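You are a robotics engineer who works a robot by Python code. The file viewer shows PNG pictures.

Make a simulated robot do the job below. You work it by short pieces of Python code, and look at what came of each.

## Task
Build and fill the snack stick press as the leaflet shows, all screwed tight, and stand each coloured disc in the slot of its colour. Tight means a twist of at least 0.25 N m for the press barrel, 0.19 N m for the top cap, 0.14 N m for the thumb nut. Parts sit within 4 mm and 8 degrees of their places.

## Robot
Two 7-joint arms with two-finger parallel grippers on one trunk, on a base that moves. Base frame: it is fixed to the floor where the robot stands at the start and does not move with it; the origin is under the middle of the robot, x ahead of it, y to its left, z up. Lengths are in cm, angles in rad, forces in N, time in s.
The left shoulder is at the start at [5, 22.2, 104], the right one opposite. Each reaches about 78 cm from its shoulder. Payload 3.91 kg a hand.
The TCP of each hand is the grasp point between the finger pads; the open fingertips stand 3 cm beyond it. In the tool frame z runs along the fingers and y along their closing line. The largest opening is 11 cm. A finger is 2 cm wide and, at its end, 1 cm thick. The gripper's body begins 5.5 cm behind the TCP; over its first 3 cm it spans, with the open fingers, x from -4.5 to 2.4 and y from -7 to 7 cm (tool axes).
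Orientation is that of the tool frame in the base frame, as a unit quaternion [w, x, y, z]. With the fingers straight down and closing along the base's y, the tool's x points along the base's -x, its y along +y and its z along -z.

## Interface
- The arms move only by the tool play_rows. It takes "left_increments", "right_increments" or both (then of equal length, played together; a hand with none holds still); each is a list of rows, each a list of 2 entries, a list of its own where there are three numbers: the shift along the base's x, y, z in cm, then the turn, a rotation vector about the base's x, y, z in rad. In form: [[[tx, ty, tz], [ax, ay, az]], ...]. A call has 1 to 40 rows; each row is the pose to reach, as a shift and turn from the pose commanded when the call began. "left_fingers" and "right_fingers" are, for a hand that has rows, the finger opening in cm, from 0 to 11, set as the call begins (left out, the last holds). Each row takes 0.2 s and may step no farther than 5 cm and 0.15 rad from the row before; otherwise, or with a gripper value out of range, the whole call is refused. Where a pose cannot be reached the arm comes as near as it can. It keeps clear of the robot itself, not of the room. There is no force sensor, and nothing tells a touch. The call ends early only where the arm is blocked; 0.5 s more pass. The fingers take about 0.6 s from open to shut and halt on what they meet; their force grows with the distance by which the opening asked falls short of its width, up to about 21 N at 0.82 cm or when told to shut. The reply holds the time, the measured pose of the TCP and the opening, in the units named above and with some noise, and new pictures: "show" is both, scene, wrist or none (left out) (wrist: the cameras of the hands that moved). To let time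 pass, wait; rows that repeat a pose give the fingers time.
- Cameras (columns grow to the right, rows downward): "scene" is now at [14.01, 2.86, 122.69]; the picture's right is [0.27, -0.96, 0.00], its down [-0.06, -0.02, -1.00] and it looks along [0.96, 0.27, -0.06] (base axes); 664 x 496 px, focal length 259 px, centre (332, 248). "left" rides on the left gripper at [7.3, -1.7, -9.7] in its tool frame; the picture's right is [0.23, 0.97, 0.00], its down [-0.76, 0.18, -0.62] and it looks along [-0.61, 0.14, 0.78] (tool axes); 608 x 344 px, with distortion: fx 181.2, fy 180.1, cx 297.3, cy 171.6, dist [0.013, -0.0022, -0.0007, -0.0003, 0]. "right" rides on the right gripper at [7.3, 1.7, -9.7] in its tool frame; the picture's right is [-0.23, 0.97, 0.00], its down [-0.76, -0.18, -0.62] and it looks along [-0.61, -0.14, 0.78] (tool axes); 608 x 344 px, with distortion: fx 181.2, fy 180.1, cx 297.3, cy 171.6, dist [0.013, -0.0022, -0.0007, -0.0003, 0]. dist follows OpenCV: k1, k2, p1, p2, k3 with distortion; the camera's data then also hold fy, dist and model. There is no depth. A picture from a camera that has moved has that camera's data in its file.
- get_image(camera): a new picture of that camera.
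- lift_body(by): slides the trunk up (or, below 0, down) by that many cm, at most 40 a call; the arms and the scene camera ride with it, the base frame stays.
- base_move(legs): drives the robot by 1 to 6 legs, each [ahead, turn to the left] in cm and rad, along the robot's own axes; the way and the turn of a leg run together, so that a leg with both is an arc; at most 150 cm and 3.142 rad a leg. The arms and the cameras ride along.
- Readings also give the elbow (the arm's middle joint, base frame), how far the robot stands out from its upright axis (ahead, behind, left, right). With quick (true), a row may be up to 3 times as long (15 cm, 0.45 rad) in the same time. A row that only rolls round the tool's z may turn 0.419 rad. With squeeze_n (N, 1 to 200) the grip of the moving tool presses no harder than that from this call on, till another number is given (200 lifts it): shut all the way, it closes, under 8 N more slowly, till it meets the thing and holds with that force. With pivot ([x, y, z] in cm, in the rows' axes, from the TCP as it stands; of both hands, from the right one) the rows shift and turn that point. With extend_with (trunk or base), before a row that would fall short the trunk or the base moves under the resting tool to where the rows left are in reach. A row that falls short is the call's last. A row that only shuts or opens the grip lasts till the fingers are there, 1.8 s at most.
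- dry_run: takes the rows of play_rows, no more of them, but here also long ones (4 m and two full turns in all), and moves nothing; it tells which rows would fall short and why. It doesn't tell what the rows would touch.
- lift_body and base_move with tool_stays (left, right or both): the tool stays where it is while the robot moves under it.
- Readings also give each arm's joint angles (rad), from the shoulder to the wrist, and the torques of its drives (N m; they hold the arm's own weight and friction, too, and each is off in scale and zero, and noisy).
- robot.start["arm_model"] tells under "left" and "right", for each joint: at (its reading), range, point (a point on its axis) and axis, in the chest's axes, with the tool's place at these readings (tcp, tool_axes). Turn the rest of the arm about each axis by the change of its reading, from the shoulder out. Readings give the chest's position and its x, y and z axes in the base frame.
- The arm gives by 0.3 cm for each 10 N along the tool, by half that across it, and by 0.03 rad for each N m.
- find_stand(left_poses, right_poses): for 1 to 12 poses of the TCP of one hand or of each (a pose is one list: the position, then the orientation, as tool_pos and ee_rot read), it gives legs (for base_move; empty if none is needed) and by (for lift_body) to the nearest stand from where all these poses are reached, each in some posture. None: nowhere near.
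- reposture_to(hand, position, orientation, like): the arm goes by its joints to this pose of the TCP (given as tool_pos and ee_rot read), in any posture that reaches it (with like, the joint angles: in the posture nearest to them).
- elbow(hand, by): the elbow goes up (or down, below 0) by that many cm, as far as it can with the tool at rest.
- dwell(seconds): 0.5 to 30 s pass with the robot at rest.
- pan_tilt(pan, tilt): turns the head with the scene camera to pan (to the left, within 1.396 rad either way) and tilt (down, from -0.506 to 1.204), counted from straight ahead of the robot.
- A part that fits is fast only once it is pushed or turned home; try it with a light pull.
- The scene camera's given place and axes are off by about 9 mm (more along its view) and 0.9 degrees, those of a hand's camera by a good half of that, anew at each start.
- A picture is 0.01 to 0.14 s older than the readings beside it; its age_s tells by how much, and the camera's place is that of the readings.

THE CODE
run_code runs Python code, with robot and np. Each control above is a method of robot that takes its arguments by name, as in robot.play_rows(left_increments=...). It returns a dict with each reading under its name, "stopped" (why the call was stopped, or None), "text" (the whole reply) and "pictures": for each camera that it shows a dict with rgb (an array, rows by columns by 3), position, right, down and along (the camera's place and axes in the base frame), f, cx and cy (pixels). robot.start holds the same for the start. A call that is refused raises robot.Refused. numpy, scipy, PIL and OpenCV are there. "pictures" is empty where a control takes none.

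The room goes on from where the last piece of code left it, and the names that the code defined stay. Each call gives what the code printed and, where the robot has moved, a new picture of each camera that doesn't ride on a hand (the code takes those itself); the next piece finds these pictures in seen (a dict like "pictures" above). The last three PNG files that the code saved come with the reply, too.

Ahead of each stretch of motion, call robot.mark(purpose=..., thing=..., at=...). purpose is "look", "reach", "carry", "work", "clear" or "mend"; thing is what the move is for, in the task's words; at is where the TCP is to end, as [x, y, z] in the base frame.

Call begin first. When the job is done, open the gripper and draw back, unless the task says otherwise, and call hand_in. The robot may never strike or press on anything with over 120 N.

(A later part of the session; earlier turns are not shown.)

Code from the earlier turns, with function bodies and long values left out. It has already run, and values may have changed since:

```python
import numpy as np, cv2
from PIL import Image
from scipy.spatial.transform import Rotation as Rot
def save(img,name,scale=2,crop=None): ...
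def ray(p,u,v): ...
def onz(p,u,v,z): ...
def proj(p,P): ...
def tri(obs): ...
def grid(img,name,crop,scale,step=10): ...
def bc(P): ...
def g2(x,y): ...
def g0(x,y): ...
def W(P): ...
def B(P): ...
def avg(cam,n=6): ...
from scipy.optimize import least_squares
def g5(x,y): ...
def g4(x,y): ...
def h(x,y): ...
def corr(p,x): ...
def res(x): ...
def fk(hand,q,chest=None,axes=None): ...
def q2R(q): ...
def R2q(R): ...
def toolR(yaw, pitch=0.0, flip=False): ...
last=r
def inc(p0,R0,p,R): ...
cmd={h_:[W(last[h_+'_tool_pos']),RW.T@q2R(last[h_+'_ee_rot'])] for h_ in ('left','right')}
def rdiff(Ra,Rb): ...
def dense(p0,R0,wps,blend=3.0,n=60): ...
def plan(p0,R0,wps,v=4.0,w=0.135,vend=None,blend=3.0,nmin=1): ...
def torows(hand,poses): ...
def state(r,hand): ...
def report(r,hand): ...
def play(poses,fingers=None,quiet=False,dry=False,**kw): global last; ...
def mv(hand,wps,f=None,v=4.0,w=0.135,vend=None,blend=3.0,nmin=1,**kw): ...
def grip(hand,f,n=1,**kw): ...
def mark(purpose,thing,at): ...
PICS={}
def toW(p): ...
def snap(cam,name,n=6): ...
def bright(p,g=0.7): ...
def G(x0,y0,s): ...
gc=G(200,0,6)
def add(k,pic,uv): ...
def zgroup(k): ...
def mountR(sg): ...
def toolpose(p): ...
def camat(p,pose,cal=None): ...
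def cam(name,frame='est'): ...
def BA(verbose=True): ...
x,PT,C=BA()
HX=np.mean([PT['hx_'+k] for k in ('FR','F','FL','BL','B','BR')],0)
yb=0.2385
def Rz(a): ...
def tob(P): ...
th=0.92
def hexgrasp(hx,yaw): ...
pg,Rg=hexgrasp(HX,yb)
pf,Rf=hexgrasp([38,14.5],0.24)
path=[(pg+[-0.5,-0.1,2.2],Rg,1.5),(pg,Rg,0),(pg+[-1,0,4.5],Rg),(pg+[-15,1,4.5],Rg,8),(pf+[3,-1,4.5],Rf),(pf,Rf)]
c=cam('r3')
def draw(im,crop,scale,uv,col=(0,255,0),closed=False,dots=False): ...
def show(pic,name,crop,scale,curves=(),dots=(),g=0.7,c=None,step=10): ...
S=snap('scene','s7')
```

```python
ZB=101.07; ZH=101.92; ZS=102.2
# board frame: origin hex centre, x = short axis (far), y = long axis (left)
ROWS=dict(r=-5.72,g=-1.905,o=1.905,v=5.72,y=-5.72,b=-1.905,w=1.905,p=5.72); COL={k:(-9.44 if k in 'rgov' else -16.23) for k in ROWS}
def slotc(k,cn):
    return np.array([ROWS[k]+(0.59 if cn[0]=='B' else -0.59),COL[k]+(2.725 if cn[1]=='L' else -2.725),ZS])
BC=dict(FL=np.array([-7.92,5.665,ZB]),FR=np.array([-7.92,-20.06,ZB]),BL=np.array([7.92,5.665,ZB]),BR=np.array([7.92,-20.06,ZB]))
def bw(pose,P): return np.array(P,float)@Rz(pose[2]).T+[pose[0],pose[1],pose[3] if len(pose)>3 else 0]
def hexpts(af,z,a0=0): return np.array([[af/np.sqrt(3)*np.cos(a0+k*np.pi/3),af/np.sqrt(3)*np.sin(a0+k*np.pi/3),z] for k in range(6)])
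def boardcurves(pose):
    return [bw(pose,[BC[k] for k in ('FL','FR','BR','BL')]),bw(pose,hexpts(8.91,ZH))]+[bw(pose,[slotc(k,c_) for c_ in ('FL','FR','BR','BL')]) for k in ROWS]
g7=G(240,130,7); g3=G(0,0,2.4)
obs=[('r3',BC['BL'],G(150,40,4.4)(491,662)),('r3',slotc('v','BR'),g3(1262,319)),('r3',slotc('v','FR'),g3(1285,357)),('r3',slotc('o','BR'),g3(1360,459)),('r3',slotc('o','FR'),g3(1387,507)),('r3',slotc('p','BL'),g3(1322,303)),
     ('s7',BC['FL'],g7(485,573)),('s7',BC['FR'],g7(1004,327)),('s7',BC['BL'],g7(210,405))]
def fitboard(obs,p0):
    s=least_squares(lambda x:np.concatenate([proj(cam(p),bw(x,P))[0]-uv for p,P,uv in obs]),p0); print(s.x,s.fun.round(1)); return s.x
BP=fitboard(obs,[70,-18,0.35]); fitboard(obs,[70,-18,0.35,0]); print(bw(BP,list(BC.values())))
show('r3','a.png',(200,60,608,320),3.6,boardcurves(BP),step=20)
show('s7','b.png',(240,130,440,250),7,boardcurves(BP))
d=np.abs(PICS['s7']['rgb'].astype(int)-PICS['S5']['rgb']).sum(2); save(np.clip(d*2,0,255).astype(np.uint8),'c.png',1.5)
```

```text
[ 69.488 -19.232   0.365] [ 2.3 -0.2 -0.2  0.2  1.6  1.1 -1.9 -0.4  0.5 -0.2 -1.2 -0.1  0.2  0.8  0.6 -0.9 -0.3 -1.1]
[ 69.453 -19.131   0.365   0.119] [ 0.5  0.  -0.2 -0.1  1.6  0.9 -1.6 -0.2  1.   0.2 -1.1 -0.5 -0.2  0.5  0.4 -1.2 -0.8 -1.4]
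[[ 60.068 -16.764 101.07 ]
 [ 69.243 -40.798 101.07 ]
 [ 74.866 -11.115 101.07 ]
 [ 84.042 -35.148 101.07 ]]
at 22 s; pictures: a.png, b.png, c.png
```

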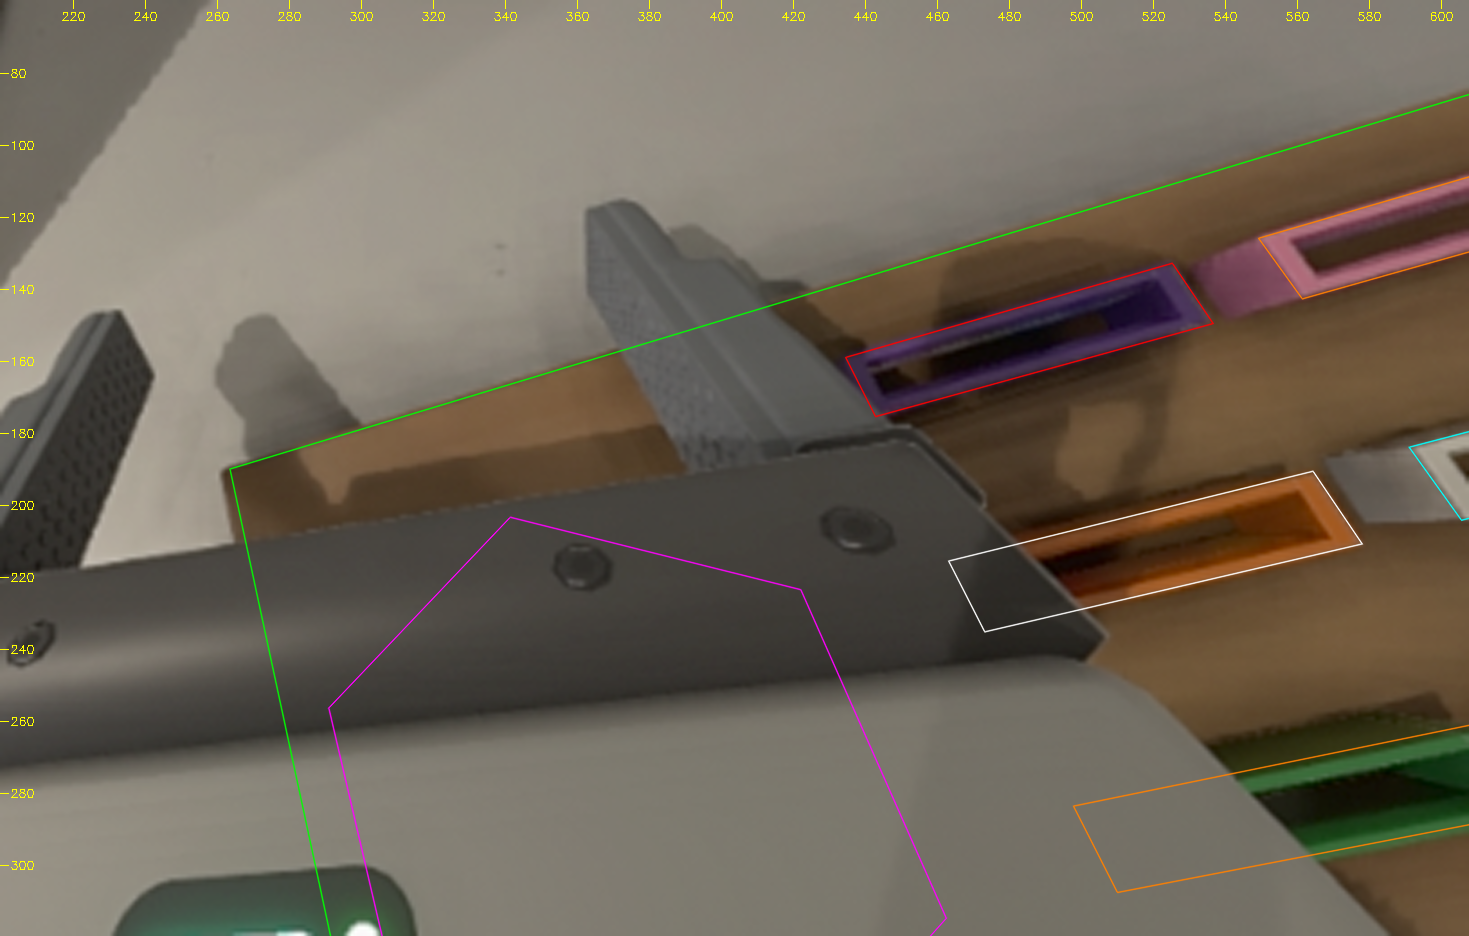

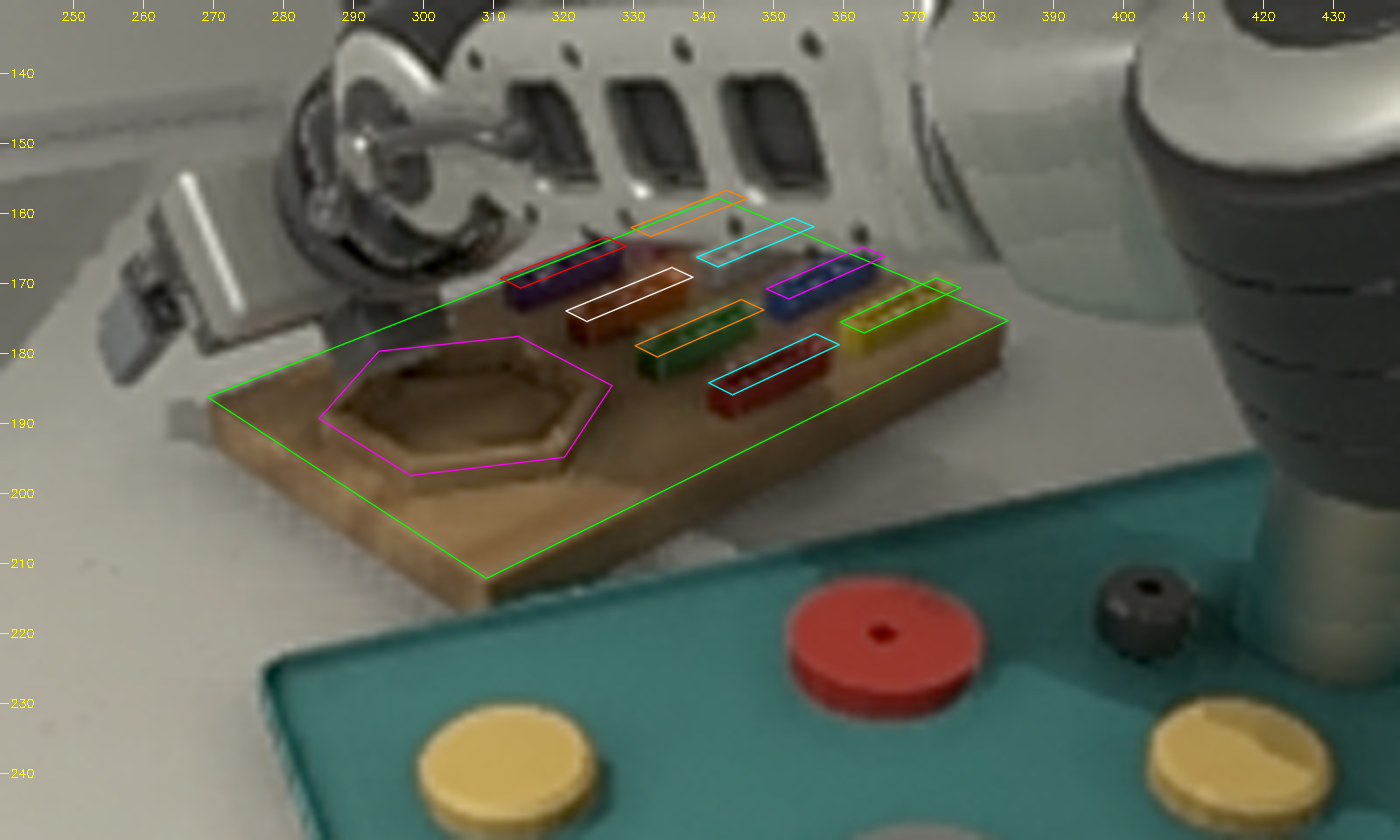

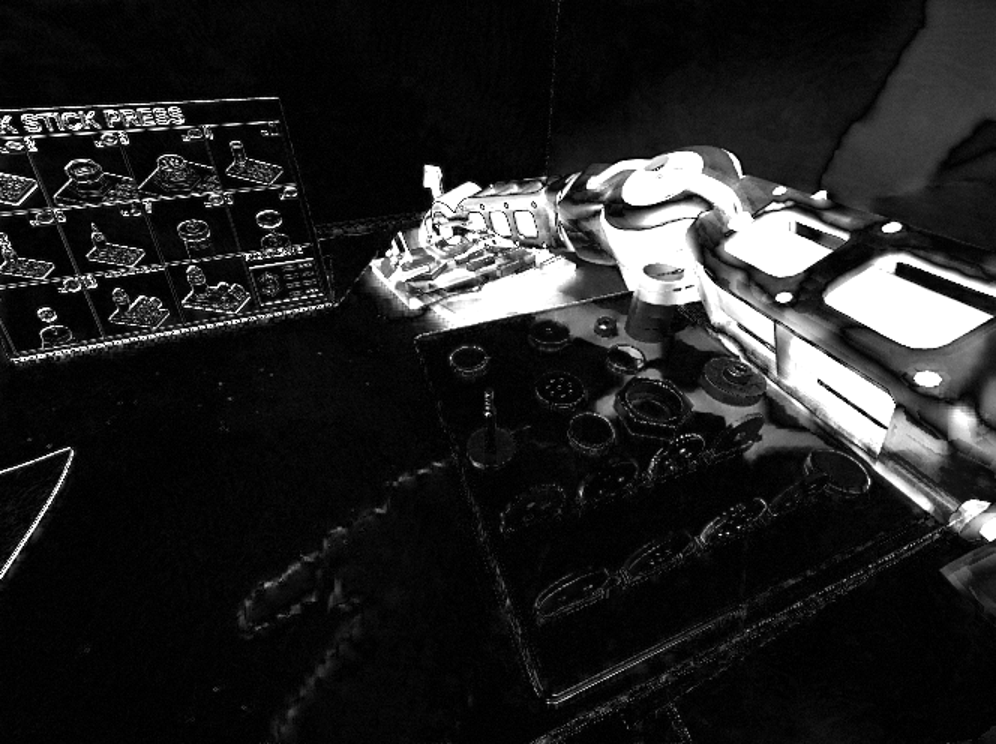

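```python
th=0.78
BP=np.array([69.47,-19.18,0.365])
pg,Rg=hexgrasp(BP,BP[2]); print(pg)
mark('mend','stand of the press, which has shifted',pg+[0,0,2])
mv('right',[(cmd['right'][0]+[-0.5,0,3.2],cmd['right'][1],2.5),(pg+[0,0,2.6],Rg)],v=3)
snap('right','r4')
show('r4','a.png',(200,20,608,260),3.6,boardcurves(BP),step=20)
```

```text
[ 68.238 -19.651 104.136]
right t=23.8 pos [ 68.129 -19.647 106.83 ] err [-0.109  0.004  0.094] rerr(mrad) [-4. -3. -1.] grip 10.02 elbow [ 30.728 -35.907 128.7  ] 
   q [1.84, 0.546, -2.176, 1.192, -1.389, 0.48, 0.295] tau [14.78, -0.8, 5.06, -3.37, -0.03, -0.58, -0.06] chest z 122.99
at 24 s; pictures: scene, a.png
```

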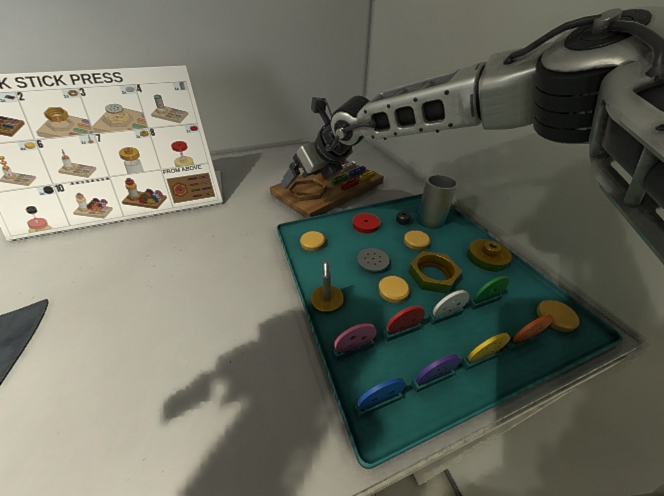

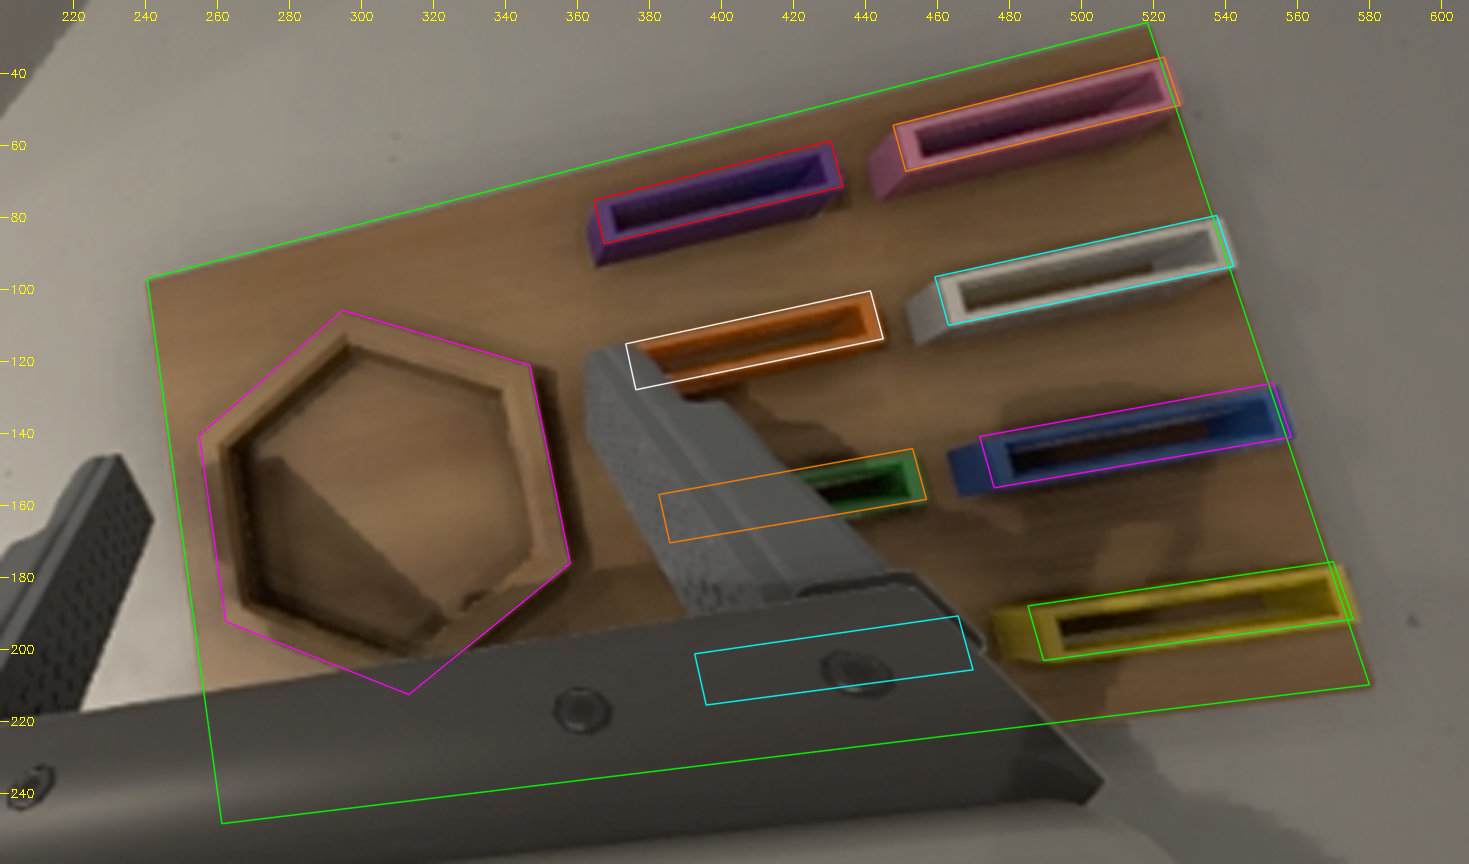

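```python
pg=pg+[0,0,-0.06]
mark('reach','stand of the press',pg)
mv('right',[(pg,Rg)],v=1.5)
r=grip('right',0)
snap('right','r5')
show('r5','a.png',(150,20,608,260),3.2,boardcurves(BP),step=20)
```

```text
right t=24.8 pos [ 68.11  -19.639 104.28 ] err [-0.128  0.012  0.204] rerr(mrad) [-2. -3.  0.] grip 10.01 elbow [ 31.088 -35.687 127.32 ] 
   q [1.789, 0.536, -2.189, 1.171, -1.414, 0.429, 0.307] tau [12.87, -0.57, 4.38, -2.63, -0.09, -0.49, -0.13] chest z 122.99 
right t=25.8 pos [ 68.073 -19.624 104.27 ] err [-0.165  0.027  0.194] rerr(mrad) [ 2. -4.  7.] grip 8.79 elbow [ 31.003 -35.576 127.27 ] 
   q [1.787, 0.539, -2.187, 1.175, -1.414, 0.426, 0.305] tau [13.04, -0.83, 3.07, -2.74, -0.35, -0.09, 0.04] chest z 122.99
at 26 s; pictures: scene, a.png
```

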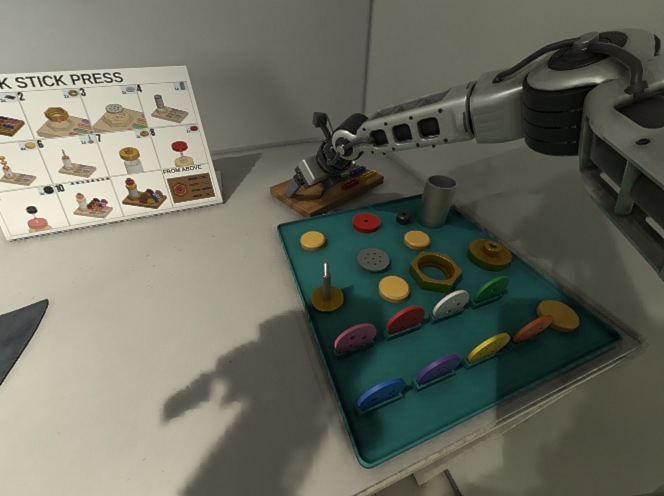

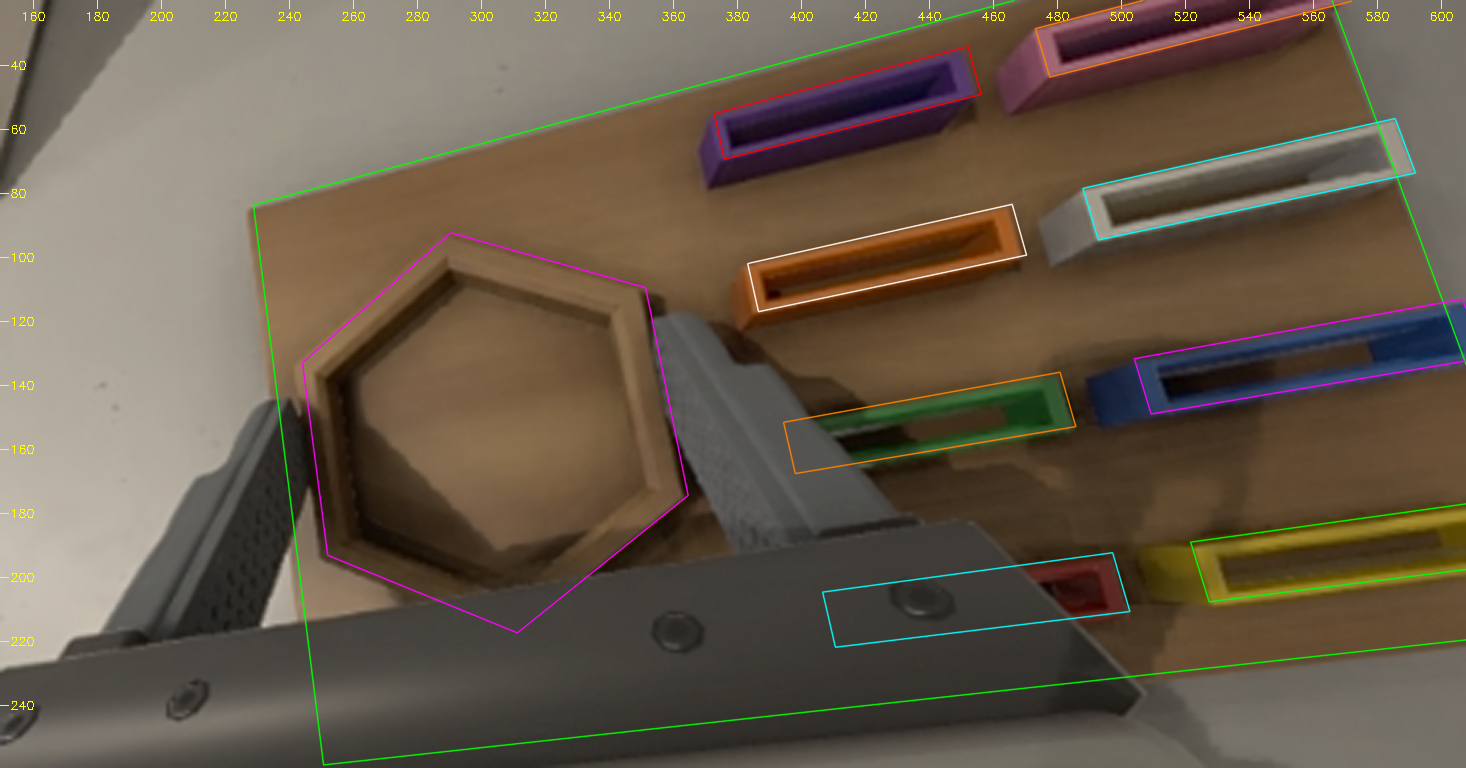

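```python
mark('carry','stand of the press',[36.8,14.2,104.1])
mv('right',[(pg+[0,0,4.5],Rg)],v=1.6)
snap('right','r6'); snap('scene','s8')
a_=show('r6',None,(150,20,608,260),3.,step=20); b_=show('s8',None,(220,100,449,220),6)
Image.fromarray(np.vstack([a_,b_])).save('a.png')
```

```text
right t=27.3 pos [ 68.309 -19.602 108.44 ] err [ 0.071  0.049 -0.136] rerr(mrad) [2. 1. 0.] grip 8.79 elbow [ 30.269 -36.183 129.37 ] 
   q [1.855, 0.559, -2.142, 1.189, -1.37, 0.522, 0.269] tau [18.85, -1.41, 7.4, -4.48, -0.71, -1.58, -0.35] chest z 123.09
at 27 s; pictures: scene, a.png
```

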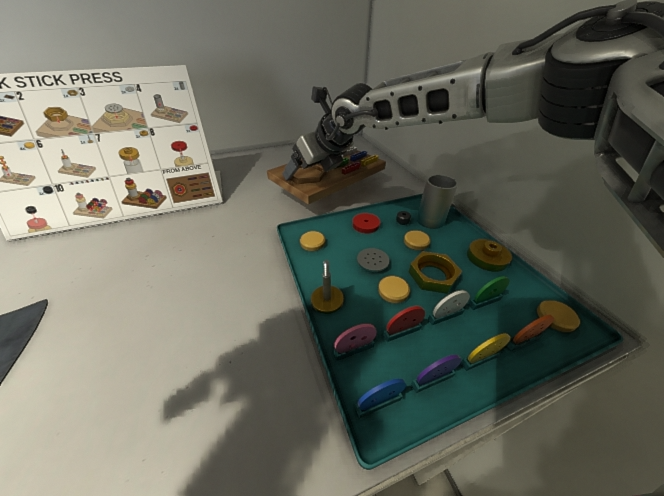

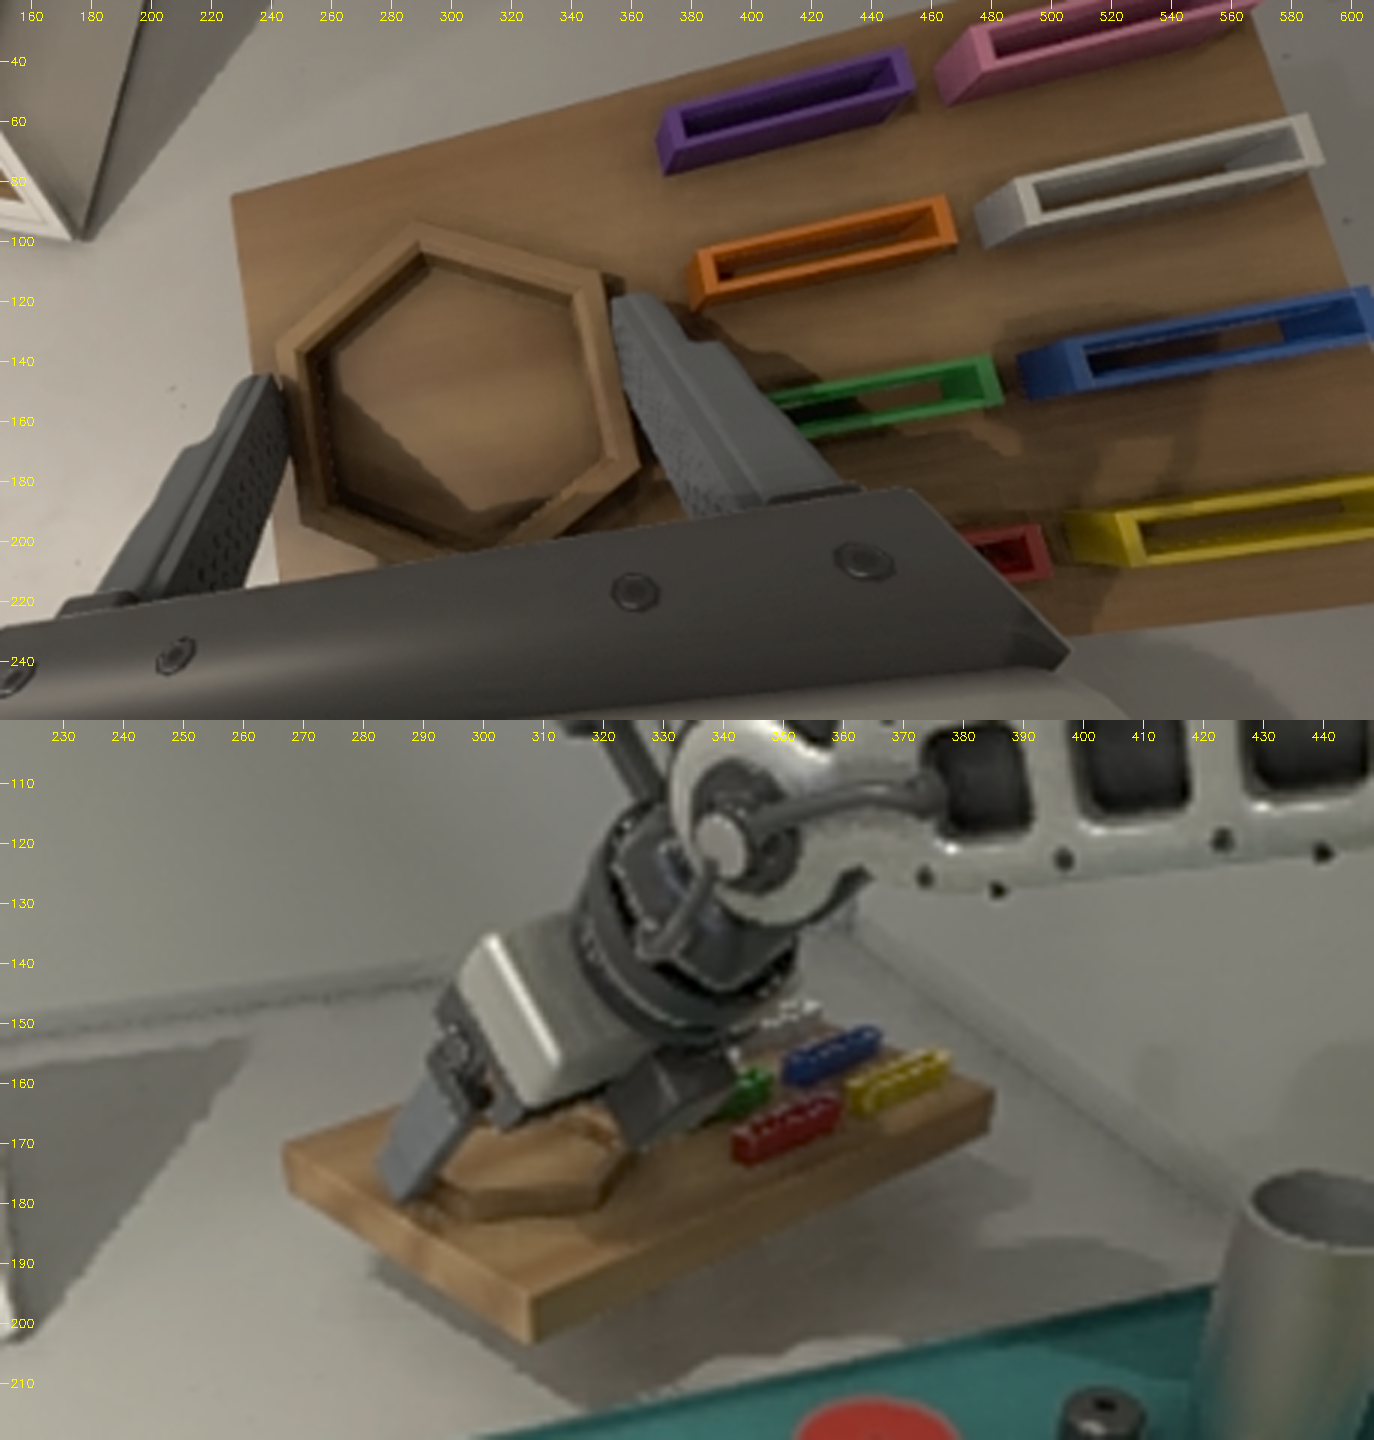

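```python
pf,Rf=hexgrasp([38,15],0.24); pf[2]=104.12
pv,Rv=hexgrasp([54,9],0.3)
path=[(pv+[0,0,4.5],Rv,9),(pf+[0,0,3.2],Rf,2.5),(pf,Rf)]
d=mv('right',path,v=3,vend=.12,dry=True)
if 'every row' in d['text']:
    mark('carry','stand of the press',pf)
    mv('right',path,v=3,vend=.12)
    snap('right','r7'); BP=np.array([38,15,0.24])
    show('r7','a.png',(150,20,608,260),3.2,boardcurves(BP),step=20)
```

```text
dry 22 rows: every row is in reach
right t=31.9 pos [ 36.74  14.78 104.24] err [0.022 0.093 0.12 ] rerr(mrad) [-8. -3.  1.] grip 8.79 elbow [ 31.74 -12.08 131.9 ] 
   q [1.925, -0.276, -1.953, 1.829, -2.128, 1.309, 2.054] tau [9.17, 3.16, 4.1, -1.48, -0.65, 0.52, -0.21] chest z 122.93
at 32 s; pictures: scene, a.png
```

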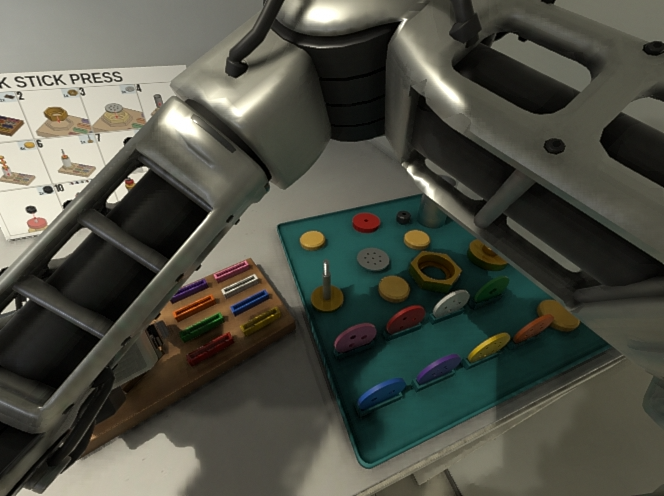

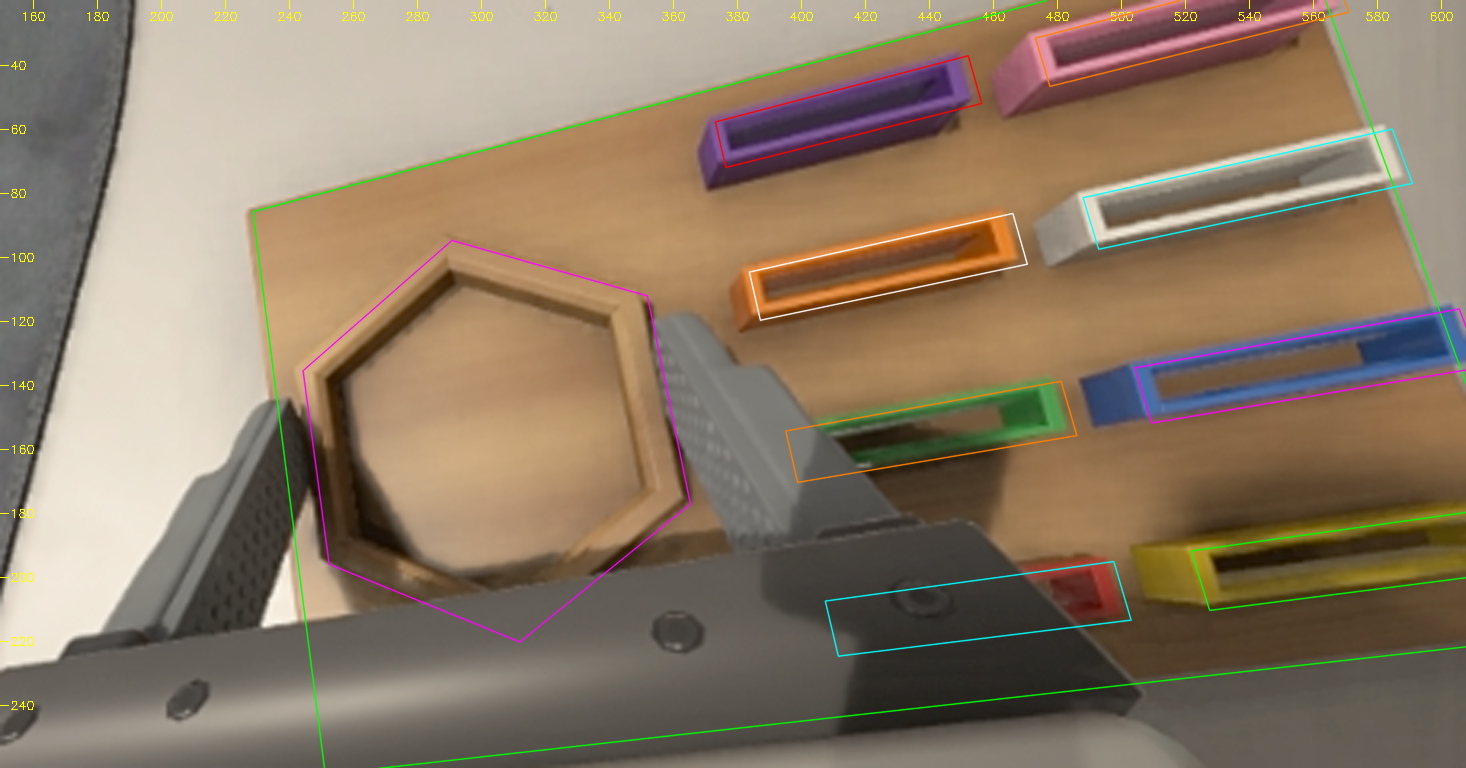

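```python
from scipy.ndimage import map_coordinates, gaussian_filter
def handmask(p,w=None):
    c=cam(p,'tool'); w=p['grip'] if w is None else w; m=np.zeros(p['rgb'].shape[:2],np.uint8)
    def box(x0,x1,y0,y1,z0,z1):
        P=np.array([[x,y,z] for x in(x0,x1) for y in(y0,y1) for z in(z0,z1)]); cv2.fillConvexPoly(m,cv2.convexHull(np.round(proj(c,P)).astype(np.int32)),1)
    for s_ in (1,-1):
        box(-1,1,s_*w/2,s_*(w/2+1.05),-1,3); box(-1.25,1.25,s_*w/2,s_*(w/2+1.7),-5.5,0.4)
    poly=np.array([[60,344],[108,280],[148,226],[455,181],[508,236],[590,344]]) if p['cam']=='right' else np.array([[0,344],[0,320],[54,268],[126,198],[445,238],[500,308],[540,344]])
    cv2.fillPoly(m,[poly],1)
    return cv2.dilate(m,np.ones((5,5),np.uint8))
def circ(c,r,a0=0,a1=2*np.pi,n=72,R=None):
    t=np.linspace(a0,a1,n,endpoint=abs(a1-a0-2*np.pi)>1e-6); P=np.stack([r*np.cos(t),r*np.sin(t),0*t],1); T=np.stack([-np.sin(t),np.cos(t),0*t],1)
    if R is not None: P=P@R.T; T=T@R.T
    return P+np.array(c,float),T
def seg(A,B_,n=12,m=.08):
    t=np.linspace(m,1-m,n)[:,None]; A=np.array(A,float);B_=np.array(B_,float); return A+t*(B_-A),np.tile((B_-A)/np.linalg.norm(B_-A),(n,1))
def poly(P,n=12): 
    s_=[seg(P[i],P[(i+1)%len(P)],n) for i in range(len(P))]; return np.vstack([a_[0] for a_ in s_]),np.vstack([a_[1] for a_ in s_])
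def arc(c_,ctr,r,side,half=1.35,n=36,R=None):
    d=c_['position']-np.array(ctr,float)
    if R is not None: d=d@R
    a_=np.arctan2(d[1],d[0])+(0 if side=='near' else np.pi); return circ(ctr,r,a_-half,a_+half,n,R)
def sides(c_,ctr,r,z0,z1,n=14):
    d=c_['position'][:2]-np.array(ctr[:2]); D=np.linalg.norm(d); a_=np.arctan2(d[1],d[0]); h_=np.arccos(min(r/D,1)); o=[]
    for s_ in (1,-1):
        q=np.array(ctr[:2])+r*np.array([np.cos(a_+s_*h_),np.sin(a_+s_*h_)]); o.append(seg([*q,z0],[*q,z1],n))
    return np.vstack([a_[0] for a_ in o]),np.vstack([a_[1] for a_ in o])
def efit(views,model,x0,search=(4,2.5,1.5,1.5),prior=None,out=None,pad=14,minG=2.0,verbose=True,masks=None,size=700):
    """views: list of (picname, camdict); model(x,camdict)->list of (P,T)"""
    x=np.array(x0,float); ims=[]
    for k,(nm_,c_) in enumerate(views):
        p=PICS[nm_]; im=gaussian_filter(255*(p['rgb']/255.)**.7,(.5,.5,0)); mk=handmask(p) if p['cam']!='scene' else np.zeros(im.shape[:2],np.uint8)
        if masks and masks[k] is not None: mk=mk|masks[k]
        ims.append((im,mk))
    def pts(x,c_):
        L_=model(x,c_); return np.vstack([a_[0] for a_ in L_]),np.vstack([a_[1] for a_ in L_])
    for S_ in search:
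        E=[]
        for (nm_,c_),(im,mk) in zip(views,ims):
            P,T=pts(x,c_); uv=proj(c_,P); t=proj(c_,P+.01*T)-uv; t/=np.linalg.norm(t,axis=1)[:,None]; nn=np.stack([-t[:,1],t[:,0]],1)
            ss=np.arange(-S_-.5,S_+.51,.25); Q=uv[:,None]+ss[None,:,None]*nn[:,None]
            V=np.stack([map_coordinates(im[...,k],[Q[...,1],Q[...,0]],order=3,mode='nearest') for k in range(3)],-1)
            Gd=np.linalg.norm(V[:,4:]-V[:,:-4],axis=-1); sc=ss[2:-2]; j=np.argmax(Gd*np.exp(-.5*(sc/(1.3*S_))**2),1); I=np.arange(len(j))
            for _ in range(3):
                jl=np.clip(j-1,0,len(sc)-1); jr=np.clip(j+1,0,len(sc)-1); j=np.where(Gd[I,jl]>Gd[I,j],jl,np.where(Gd[I,jr]>Gd[I,j],jr,j))
            ok=(j>0)&(j<len(sc)-1); jj=np.clip(j,1,len(sc)-2); g0,g1,g2_=Gd[I,jj-1],Gd[I,jj],Gd[I,jj+1]
            off=sc[jj]+.25*np.clip(.5*(g0-g2_)/(g0-2*g1+g2_-1e-9),-1,1); e=uv+off[:,None]*nn
            H,W_=mk.shape; ins=(e[:,0]>1)&(e[:,0]<W_-2)&(e[:,1]>1)&(e[:,1]<H-2)
            ok&=ins&(g1>minG); ok&=mk[np.clip(e[:,1].round().astype(int),0,H-1),np.clip(e[:,0].round().astype(int),0,W_-1)]==0
            E.append((e,nn,ok*np.minimum(1,np.sqrt(g1/20))))
        def res(x):
            o=[(((proj(c_,pts(x,c_)[0])-e)*nn).sum(1)*w)[w>0]/.35 for (nm_,c_),(e,nn,w) in zip(views,E)]
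            if prior: o.append(np.atleast_1d(prior(x)))
            return np.concatenate(o)
        s=least_squares(res,x,loss='cauchy',x_scale=1.0); x=s.x
    try: sd=np.sqrt(np.diag(np.linalg.inv(s.jac.T@s.jac)))*2
    except Exception: sd=None
    if verbose: print('fit',x,'sd',sd,'n',[int((w>0).sum()) for e,nn,w in E],'med px',round(float(np.median(np.abs(s.fun))*.35),2))
    tiles=[]
    for (nm_,c_),(e,nn,w) in zip(views,E):
        uv=proj(c_,pts(x,c_)[0]); H,W_=PICS[nm_]['rgb'].shape[:2]
        x0_,y0_=np.maximum(uv.min(0)-pad,0).astype(int); x1_,y1_=np.minimum(uv.max(0)+pad,[W_,H]).astype(int)
        sc_=min(12,size/max(x1_-x0_,y1_-y0_)); crop=np.array([x0_,y0_,x1_,y1_]); im=grid(bright(PICS[nm_]),None,crop,sc_,20)
        for u_,ww in zip(uv,w): cv2.circle(im,tuple(np.round(((u_-crop[:2]+.5)*sc_-.5)*16).astype(int).tolist()),20,(0,255,0) if ww>0 else (255,0,0),-1,cv2.LINE_AA,4)
        tiles.append(im)
    global TILES; TILES=tiles
    if out: tile(tiles,out)
    return x
def tile(ts,name,cols=None):
    cols=cols or len(ts); rows=[]
    for i in range(0,len(ts),cols):
        H=max(t.shape[0] for t in ts[i:i+cols]); rows.append(np.hstack([np.pad(t,((0,H-t.shape[0]),(0,4),(0,0))) for t in ts[i:i+cols]]))
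    Wd=max(r_.shape[1] for r_ in rows); Image.fromarray(np.vstack([np.pad(r_,((0,4),(0,Wd-r_.shape[1]),(0,0))) for r_ in rows])).save(name)
def V(*n,frame='est'): return [(k,cam(k,frame)) for k in n]
for uv in [(360,884),(497,863),(580,953),(535,1048),(412,1060),(328,978)]: print(onz(cam('r1'),*gc(*uv),101.7))
def ringm(x,c_): return [poly(hexpts(x[4],x[2],x[3])+[x[0],x[1],0]),circ(x[:3],x[5])]
RING=efit(V('r1','S4','S5'),ringm,[35.6,-32,101.7,0.05,7.4,2.95],out='a.png',size=480)
```

```text
[ 34.188 -27.431 101.7  ]
[ 38.482 -27.592 101.7  ]
[ 40.226 -31.364 101.7  ]
[ 37.855 -34.95  101.7  ]
[ 33.543 -34.585 101.7  ]
[ 31.954 -30.616 101.7  ]
fit [ 35.557 -31.794 101.613  -0.069   7.267   3.063] sd [0.027 0.042 0.042 0.021 0.04  0.033] n [83, 90, 92] med px 0.35
at 32 s; pictures: a.png
```

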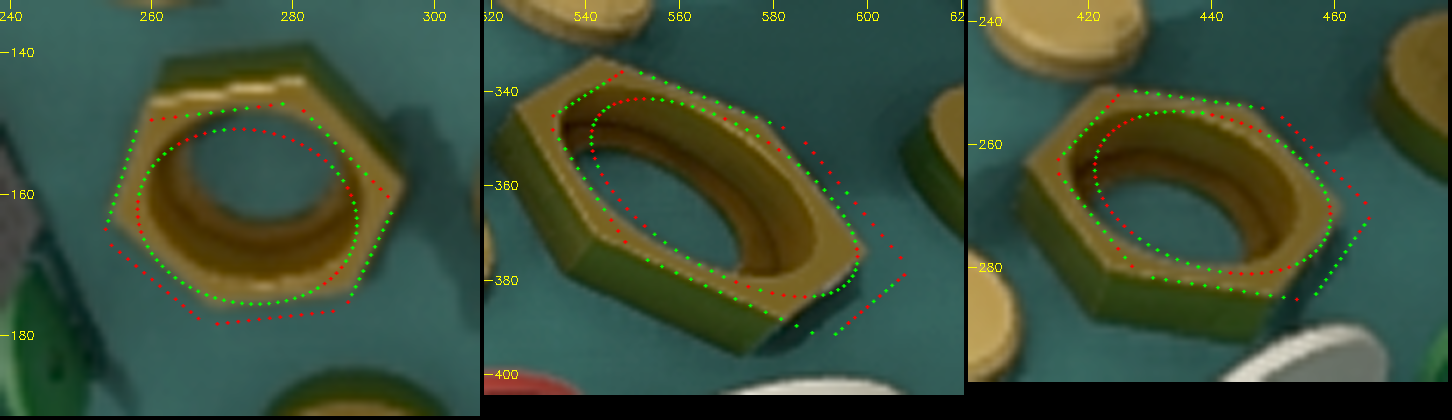

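```python
RING=efit(V('r1','S4','S5'),ringm,[36.04,-31.1,101.7,-0.08,7.2,2.9],size=440); T=list(TILES)
def puck(x,c_): # x,y,ztop,r,h
    return [arc(c_,x[:3],x[3],'far',1.57),arc(c_,x[:3],x[3],'near',1.3),arc(c_,[x[0],x[1],x[2]-x[4]],x[3],'near',1.3)]
def sil(x,c_): return [arc(c_,x[:3],x[3],'far',1.57),arc(c_,[x[0],x[1],x[2]-x[4]],x[3],'near',1.4)]
DIE=efit(V('r1','S4','S5'),sil,[42.45,-22.77,100.85,2.7,0.3],size=440); T+=TILES
D1=efit(V('r1','S4','S5'),sil,[51.85,-14.5,100.6,2.3,1.],size=440); T+=TILES
tile(T,'a.png',3); T=[]
D3=efit(V('r1','S4','S5'),sil,[35.45,-22.76,100.6,2.3,1.],size=440); T+=TILES
HAN=efit(V('r1','S4','S5'),puck,[53.48,-27.2,100.6,2.8,1.],size=440); T+=TILES
def barm(x,c_): return [circ(x[:3],x[3]),circ(x[:3],x[5]),sides(c_,x,x[3],x[2]-x[4],x[2]),arc(c_,[x[0],x[1],x[2]-x[4]],x[3],'near',1.3)]
BAR=efit(V('S4','S5'),barm,[49.27,-40.94,109.,2.8,9.4,2.45],size=440); T+=TILES
tile(T,'b.png',3)
```

```text
fit [ 36.001 -31.111 101.633  -0.075   7.29    2.966] sd [0.014 0.024 0.026 0.012 0.025 0.012] n [144, 144, 144] med px 0.15
fit [ 42.426 -22.832 100.89    2.816   0.13 ] sd [0.021 0.026 0.051 0.021 0.075] n [72, 72, 72] med px 0.16
fit [ 51.722 -14.597 100.892   2.36    0.198] sd [0.025 0.027 0.064 0.023 0.077] n [72, 69, 72] med px 0.22
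fit [ 35.497 -22.827 100.832   2.316   1.175] sd [0.024 0.029 0.064 0.032 0.102] n [66, 67, 67] med px 0.15
fit [ 53.37  -27.192 100.646   2.926   1.028] sd [0.04  0.037 0.045 0.023 0.042] n [81, 107, 108] med px 0.19
fit [ 50.665 -42.364 108.123   2.688  10.082   2.682] sd [0.288 0.336 0.209 0.029 0.089 0.029] n [188, 184] med px 0.09
at 32 s; pictures: a.png, b.png
```

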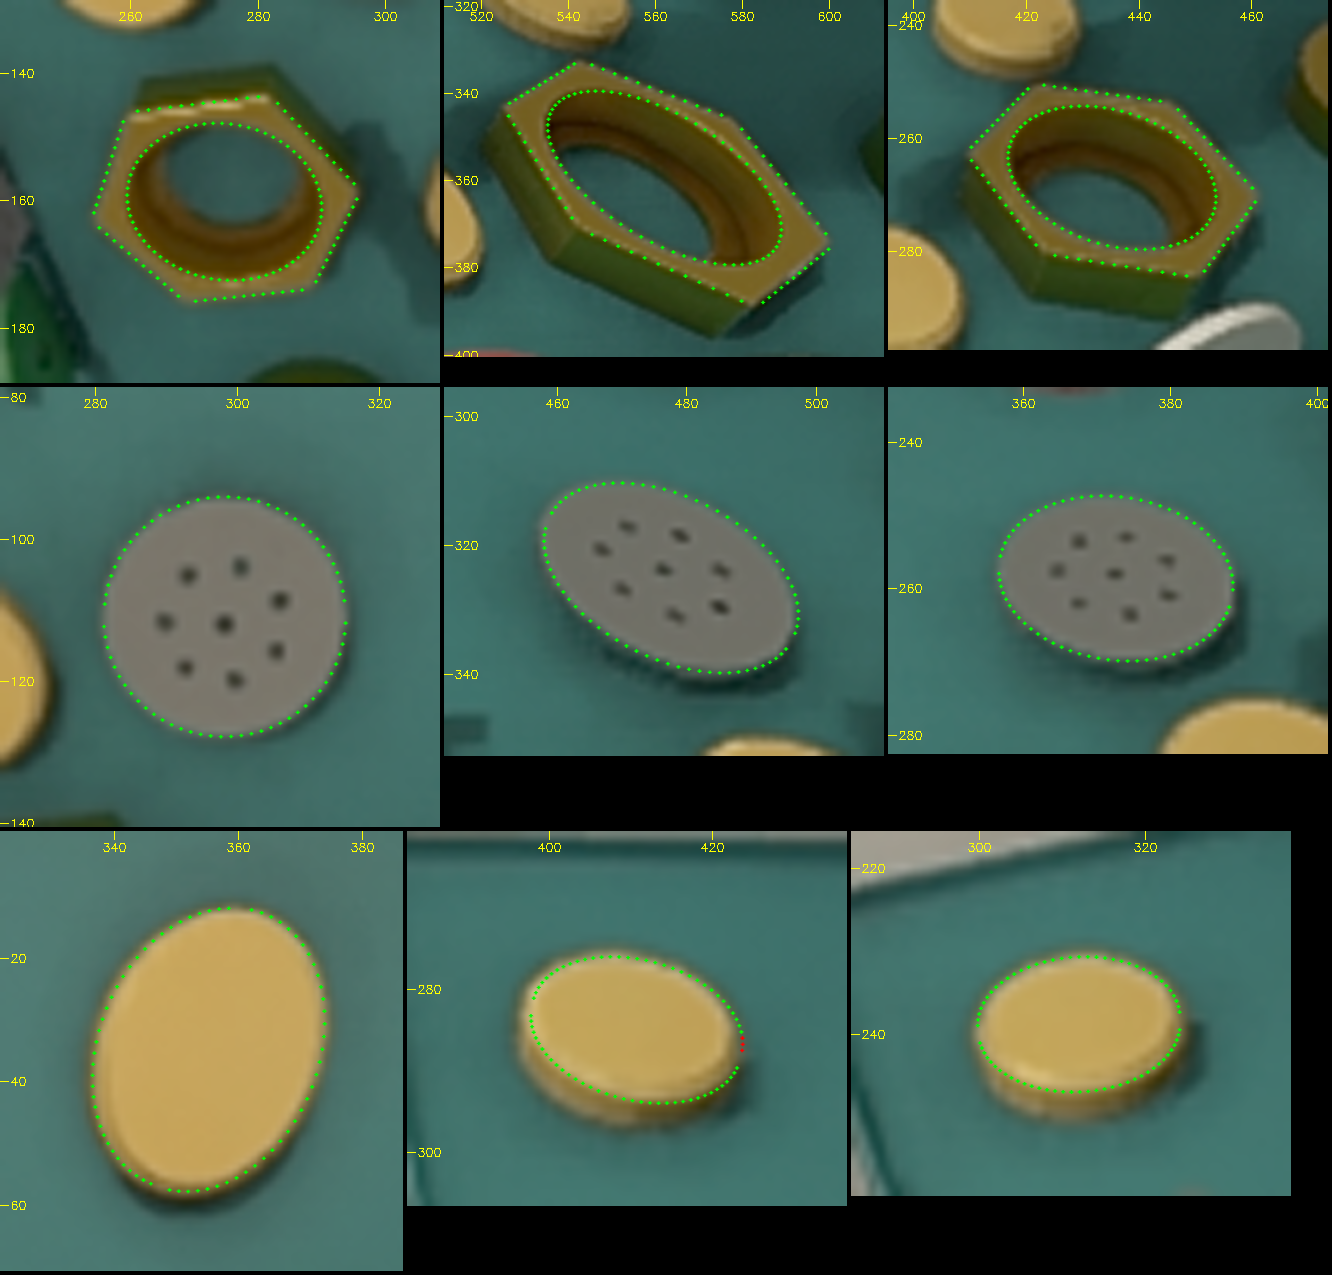

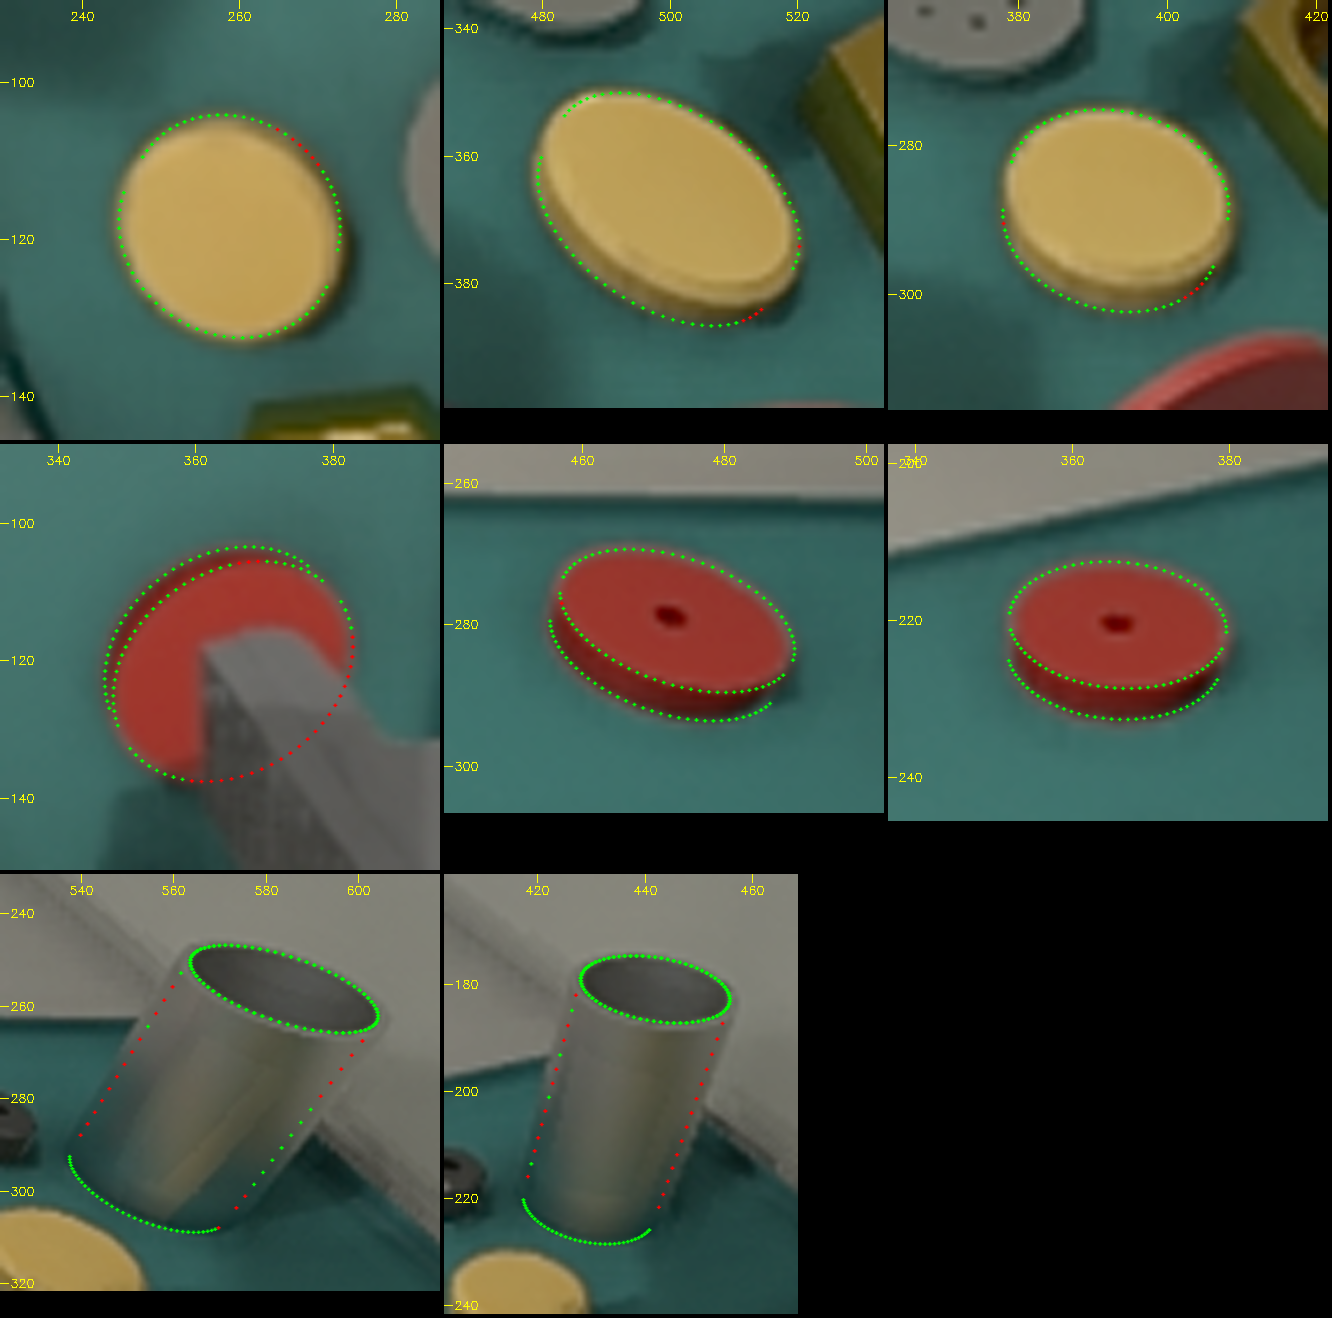

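```python
def boardm(x,c_):
    L_=[poly(bw(x,[slotc(k,cn) for cn in ('FL','FR','BR','BL')]),10) for k in ROWS]
    return L_+[poly(bw(x,hexpts(8.87,ZH))),poly(bw(x,hexpts(x[4],ZH))),poly(bw(x,[BC[k] for k in ('FL','FR','BR','BL')]),30)]
xb=efit(V('r7'),boardm,[38.1,15.1,0.24,-0.05,7.5],out='b.png',size=1400,search=(3,2,1.5))
mark('clear','stand of the press',pf+[0,0,5])
grip('right',9.7)
Rr=toolR(-0.075-np.pi); pr=np.array([36.0,-31.11,103.65])
path=[(pf+[0,0,6],toolR(0.24,0.65,True),4),([37,0,115],toolR(0.1,0.2,True),8),([36.2,-27,115],Rr,6),(pr+[0,0,4.5],Rr)]
d=mv('right',path,dry=True)
if 'every row' in d['text']:
    mark('reach','hex ring',pr)
    mv('right',path,v=4.5)
    snap('right','r8'); snap('scene','s9')
    show('r8','a.png',(0,0,608,344),2.4,[hexpts(RING[4],RING[2],RING[3])+[RING[0],RING[1],0]],step=20)
```

```text
fit [38.064 15.178  0.242  0.039  7.419] sd [0.011 0.008 0.001 0.009 0.019] n [430] med px 0.21
right t=32.5 pos [ 36.836  14.697 104.23 ] err [0.117 0.011 0.11 ] rerr(mrad) [-0. -0. -3.] grip 9.64 elbow [ 31.95  -12.199 131.96 ] 
   q [1.922, -0.267, -1.951, 1.836, -2.133, 1.306, 2.059] tau [8.36, 2.85, 3.72, -1.57, -0.46, -0.09, -0.07] chest z 122.92 
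dry 16 rows: every row is in reach
right t=35.4 pos [ 36.262 -22.958 114.5  ] err [0.262 8.152 6.35 ] rerr(mrad) [  1. -21.  34.] grip 9.66 elbow [ 19.806 -47.155 129.48 ] 
   q [2.009, 1.061, -1.698, 2.103, -1.276, 1.669, 1.086] tau [8.6, -0.59, 4.56, -2.19, -0.08, 0.03, 0.01] chest z 123.06 STOP stopped in row 13 (right hand): the arm was blocked; the commanded pose is now the measured one
!!! time_s: 35.4
left_tool_pos: [63.86, 48.97, 142.62]
left_ee_rot: [0.0, -0.193, 0.981, -0.001]
left_gripper_width: 10.99
left_joint angles: [-0.084, 2.513, 0.927, 1.566, -0.48, 2.007, -2.351]
left_joint torques: [4.66, 2.95, 2.53, -4.17, 0.06, 0.05, 0.01]
left_elbow: [40.33, 58.03, 147.53]
right_tool_pos: [89.5, 11.39, 114.5]
right_ee_rot: [-0.003, 0.985, 0.173, 0.01]
right_gripper_width: 9.66
right_joint angles: [2.009, 1.061, -1.698, 2.103, -1.276, 1.669, 1.086]
right_joint torques: [8.6, -0.59, 4.56, -2.19, -0.08, 0.03, 0.01]
right_elbow: [83.45, -17.24, 129.48]
right joints allow a turn abou
at 35 s; pictures: scene, b.png, a.png
```

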